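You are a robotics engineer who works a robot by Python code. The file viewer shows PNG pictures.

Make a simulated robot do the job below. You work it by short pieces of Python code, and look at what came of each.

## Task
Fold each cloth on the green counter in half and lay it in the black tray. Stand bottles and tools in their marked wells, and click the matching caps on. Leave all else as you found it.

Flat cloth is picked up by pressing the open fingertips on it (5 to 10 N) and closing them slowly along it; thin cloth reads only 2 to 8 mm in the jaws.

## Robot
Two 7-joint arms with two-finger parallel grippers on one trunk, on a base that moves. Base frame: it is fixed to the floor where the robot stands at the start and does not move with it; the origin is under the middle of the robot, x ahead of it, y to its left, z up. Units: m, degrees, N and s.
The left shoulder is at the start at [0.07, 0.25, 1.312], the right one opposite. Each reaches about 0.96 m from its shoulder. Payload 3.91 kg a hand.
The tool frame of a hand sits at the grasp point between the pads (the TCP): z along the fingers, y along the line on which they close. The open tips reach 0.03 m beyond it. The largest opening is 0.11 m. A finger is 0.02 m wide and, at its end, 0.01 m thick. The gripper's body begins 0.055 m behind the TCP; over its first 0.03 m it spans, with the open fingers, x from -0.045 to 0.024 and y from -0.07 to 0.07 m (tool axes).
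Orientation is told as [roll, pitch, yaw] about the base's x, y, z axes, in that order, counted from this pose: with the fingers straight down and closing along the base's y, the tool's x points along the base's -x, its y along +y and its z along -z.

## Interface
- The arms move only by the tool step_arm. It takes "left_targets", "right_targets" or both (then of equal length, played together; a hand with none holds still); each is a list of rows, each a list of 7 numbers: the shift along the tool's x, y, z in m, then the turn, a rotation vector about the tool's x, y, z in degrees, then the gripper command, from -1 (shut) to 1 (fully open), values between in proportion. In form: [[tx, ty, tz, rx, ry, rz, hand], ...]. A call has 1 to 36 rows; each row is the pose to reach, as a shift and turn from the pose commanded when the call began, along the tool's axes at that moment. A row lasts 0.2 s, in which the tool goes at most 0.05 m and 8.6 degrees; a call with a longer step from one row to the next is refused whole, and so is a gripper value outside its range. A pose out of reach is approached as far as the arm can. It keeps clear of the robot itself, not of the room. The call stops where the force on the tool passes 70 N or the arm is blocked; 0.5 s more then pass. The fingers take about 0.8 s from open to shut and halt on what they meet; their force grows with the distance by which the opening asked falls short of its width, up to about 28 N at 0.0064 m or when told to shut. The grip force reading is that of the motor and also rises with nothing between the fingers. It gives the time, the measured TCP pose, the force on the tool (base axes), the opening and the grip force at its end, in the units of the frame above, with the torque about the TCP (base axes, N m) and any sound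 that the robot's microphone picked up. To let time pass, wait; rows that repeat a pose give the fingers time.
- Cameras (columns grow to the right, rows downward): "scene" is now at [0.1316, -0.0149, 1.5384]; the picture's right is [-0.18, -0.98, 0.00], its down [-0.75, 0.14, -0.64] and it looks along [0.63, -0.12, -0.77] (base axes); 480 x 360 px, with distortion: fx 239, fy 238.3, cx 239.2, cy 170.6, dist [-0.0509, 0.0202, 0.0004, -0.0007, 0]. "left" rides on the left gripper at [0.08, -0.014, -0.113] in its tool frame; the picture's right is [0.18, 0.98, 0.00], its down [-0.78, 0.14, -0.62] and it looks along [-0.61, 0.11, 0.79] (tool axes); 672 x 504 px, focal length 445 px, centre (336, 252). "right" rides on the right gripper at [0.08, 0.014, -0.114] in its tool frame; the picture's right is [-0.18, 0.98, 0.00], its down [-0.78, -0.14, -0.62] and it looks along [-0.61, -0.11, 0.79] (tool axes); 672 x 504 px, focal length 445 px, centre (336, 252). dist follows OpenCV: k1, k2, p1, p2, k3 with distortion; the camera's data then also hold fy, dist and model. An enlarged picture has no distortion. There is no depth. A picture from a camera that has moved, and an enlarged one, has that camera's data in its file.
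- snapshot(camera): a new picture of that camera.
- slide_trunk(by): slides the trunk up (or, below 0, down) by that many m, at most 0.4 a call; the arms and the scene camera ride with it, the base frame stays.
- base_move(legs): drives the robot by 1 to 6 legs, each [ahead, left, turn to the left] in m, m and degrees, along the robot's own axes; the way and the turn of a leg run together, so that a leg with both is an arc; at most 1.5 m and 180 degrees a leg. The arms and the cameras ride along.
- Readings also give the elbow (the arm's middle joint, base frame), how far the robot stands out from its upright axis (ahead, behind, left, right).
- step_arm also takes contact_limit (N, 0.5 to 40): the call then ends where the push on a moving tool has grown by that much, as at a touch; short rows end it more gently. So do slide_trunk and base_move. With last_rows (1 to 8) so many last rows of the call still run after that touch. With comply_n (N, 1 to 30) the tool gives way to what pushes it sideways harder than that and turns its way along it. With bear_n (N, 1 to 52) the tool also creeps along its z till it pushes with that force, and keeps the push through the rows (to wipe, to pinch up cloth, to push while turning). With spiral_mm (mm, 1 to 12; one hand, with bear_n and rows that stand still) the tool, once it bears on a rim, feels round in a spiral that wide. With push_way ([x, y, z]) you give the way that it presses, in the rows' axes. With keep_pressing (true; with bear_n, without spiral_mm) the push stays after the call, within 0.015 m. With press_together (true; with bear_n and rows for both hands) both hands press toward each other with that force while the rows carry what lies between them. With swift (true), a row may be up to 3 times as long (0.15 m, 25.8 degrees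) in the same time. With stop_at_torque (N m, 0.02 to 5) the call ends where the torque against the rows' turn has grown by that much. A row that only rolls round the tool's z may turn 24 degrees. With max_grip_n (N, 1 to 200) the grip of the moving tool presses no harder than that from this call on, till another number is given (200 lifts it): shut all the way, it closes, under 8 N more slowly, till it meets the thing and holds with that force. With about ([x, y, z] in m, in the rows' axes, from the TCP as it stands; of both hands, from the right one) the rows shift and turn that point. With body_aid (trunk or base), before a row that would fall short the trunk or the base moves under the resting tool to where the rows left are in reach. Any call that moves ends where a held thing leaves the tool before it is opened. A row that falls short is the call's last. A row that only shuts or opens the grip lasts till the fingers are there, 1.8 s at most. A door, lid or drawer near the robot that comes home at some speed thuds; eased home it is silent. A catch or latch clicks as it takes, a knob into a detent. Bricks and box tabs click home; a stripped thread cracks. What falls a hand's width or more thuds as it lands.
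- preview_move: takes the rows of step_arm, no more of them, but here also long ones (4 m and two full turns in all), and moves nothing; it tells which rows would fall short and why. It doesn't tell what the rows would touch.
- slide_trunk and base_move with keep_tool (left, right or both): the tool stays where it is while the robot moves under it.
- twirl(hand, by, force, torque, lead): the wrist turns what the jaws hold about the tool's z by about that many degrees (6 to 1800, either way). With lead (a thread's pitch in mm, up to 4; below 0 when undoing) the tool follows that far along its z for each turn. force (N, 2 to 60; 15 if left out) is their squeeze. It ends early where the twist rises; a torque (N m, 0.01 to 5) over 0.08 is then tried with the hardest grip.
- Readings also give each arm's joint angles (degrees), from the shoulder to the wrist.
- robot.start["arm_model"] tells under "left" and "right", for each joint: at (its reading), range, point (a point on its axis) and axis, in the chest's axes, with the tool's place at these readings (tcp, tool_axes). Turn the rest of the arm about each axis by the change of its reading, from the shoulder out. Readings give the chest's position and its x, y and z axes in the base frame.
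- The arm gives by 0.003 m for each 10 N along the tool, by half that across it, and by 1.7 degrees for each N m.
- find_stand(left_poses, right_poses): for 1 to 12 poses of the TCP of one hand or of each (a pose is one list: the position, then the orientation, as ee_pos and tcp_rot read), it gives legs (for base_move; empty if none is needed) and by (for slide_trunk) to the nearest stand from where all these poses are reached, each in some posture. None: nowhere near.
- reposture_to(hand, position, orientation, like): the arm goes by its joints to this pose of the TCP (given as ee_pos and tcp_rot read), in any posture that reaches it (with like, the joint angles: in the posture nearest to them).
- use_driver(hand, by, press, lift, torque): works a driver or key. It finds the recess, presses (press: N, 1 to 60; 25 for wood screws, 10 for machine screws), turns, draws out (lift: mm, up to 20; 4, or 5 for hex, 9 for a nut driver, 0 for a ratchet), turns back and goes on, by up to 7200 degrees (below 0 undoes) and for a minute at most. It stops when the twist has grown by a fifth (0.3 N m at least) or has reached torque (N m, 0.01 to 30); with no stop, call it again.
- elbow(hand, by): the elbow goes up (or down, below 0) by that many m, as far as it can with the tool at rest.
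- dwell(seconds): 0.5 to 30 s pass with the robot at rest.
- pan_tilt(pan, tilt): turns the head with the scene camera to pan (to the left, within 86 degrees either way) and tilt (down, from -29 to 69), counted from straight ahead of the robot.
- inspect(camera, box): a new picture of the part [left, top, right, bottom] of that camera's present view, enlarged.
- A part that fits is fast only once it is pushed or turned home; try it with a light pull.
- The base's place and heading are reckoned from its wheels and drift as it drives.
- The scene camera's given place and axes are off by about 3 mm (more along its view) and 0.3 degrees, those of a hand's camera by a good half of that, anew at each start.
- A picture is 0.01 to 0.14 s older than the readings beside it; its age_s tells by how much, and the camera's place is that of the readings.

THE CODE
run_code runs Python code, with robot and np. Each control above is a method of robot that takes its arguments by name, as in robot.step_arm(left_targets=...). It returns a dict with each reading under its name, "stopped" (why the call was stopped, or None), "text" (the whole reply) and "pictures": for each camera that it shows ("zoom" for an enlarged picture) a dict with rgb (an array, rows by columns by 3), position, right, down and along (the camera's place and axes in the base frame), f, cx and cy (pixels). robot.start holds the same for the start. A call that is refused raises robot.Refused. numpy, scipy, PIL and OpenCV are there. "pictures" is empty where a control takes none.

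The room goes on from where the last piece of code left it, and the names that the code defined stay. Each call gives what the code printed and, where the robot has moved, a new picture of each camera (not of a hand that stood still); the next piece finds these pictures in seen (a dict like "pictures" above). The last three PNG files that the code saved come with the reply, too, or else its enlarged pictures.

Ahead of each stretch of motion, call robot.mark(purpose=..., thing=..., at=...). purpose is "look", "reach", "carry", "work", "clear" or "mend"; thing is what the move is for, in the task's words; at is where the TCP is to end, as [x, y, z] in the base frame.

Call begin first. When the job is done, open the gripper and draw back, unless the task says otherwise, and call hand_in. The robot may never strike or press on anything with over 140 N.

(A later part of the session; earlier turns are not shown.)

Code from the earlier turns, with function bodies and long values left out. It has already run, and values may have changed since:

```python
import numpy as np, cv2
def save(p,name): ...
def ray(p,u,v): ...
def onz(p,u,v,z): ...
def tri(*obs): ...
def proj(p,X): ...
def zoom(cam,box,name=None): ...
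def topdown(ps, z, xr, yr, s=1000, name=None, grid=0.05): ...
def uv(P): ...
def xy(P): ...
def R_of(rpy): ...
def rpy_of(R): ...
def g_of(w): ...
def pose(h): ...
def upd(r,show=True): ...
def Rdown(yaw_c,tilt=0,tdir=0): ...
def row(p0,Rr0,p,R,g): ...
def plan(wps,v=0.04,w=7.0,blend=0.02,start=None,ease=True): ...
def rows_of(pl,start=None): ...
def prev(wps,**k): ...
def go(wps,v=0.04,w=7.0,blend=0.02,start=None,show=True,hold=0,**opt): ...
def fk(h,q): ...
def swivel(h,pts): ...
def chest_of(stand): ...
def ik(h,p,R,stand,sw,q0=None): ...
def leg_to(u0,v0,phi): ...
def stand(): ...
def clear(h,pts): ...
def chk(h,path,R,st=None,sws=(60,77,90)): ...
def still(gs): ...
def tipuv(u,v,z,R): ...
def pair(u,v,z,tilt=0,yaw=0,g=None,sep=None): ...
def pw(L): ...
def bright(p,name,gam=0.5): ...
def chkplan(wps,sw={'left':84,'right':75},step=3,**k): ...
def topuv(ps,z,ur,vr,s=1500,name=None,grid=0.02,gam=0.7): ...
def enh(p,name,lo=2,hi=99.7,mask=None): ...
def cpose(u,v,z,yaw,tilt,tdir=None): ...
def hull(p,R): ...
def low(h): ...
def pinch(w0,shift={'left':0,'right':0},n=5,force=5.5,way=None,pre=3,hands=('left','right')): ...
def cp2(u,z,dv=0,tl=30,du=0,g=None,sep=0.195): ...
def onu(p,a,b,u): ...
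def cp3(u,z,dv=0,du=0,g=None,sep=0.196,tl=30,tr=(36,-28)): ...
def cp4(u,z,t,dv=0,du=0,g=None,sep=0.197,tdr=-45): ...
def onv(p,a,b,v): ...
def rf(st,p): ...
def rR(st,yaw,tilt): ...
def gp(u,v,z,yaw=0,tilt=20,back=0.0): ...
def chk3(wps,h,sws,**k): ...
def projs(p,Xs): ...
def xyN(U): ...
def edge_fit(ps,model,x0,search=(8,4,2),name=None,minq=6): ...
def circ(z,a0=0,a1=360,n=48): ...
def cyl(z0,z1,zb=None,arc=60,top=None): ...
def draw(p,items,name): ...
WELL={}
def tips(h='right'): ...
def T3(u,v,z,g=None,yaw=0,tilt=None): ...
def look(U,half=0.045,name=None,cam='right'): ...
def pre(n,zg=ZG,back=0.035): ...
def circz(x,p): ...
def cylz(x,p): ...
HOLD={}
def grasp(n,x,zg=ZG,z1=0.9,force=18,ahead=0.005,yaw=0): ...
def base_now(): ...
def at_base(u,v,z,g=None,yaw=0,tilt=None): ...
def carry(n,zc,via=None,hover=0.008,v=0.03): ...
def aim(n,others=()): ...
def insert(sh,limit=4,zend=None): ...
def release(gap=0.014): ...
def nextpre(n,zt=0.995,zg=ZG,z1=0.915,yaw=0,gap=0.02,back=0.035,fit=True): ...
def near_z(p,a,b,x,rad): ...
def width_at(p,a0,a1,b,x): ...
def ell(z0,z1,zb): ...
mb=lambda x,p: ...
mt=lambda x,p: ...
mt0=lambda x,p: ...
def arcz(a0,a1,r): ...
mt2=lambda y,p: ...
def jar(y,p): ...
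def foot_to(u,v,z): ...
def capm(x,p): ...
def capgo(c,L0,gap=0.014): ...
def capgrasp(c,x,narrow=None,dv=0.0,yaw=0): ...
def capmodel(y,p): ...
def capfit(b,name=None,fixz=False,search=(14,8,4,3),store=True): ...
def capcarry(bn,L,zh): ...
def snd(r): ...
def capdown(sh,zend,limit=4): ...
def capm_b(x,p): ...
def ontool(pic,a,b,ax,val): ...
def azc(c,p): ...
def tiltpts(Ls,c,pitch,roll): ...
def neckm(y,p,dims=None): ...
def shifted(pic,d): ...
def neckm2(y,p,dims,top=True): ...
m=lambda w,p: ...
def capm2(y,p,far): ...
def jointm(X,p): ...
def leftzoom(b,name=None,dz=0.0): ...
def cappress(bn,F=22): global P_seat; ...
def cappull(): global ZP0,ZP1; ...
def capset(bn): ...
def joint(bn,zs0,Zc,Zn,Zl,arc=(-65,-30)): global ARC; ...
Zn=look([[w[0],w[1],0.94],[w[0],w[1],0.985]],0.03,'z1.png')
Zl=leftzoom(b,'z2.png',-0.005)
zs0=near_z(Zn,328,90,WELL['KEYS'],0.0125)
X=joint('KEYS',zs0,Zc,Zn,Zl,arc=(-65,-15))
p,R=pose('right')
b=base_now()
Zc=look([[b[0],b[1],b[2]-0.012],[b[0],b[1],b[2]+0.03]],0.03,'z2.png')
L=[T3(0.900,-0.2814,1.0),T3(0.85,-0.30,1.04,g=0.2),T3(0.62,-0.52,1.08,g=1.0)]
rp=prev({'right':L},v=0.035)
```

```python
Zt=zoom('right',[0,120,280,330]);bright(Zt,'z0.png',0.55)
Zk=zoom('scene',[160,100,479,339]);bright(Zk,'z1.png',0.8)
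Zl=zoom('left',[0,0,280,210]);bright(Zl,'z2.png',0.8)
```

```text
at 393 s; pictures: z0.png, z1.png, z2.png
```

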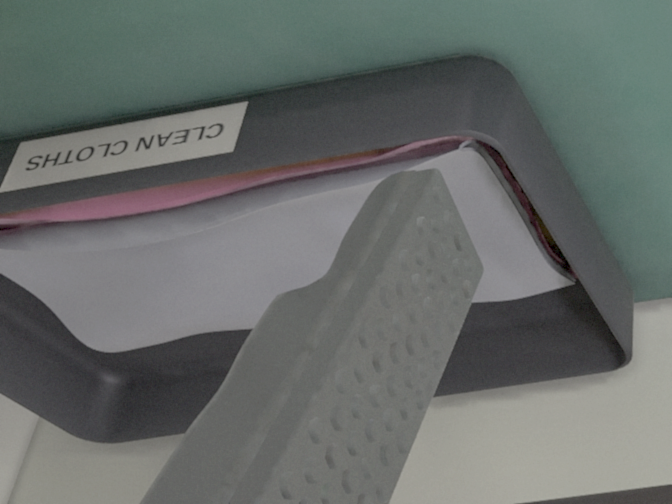

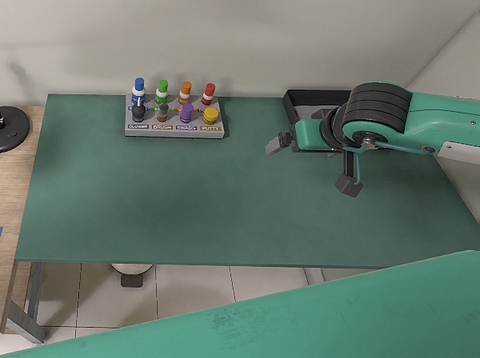

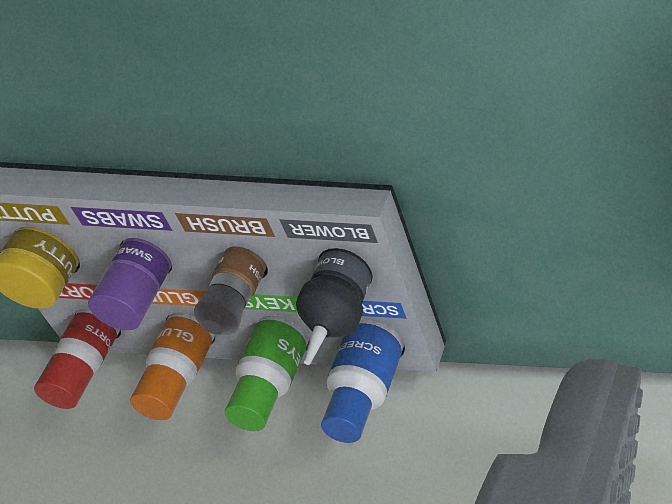

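Request:
hand_in()

```text
Handed in.
```

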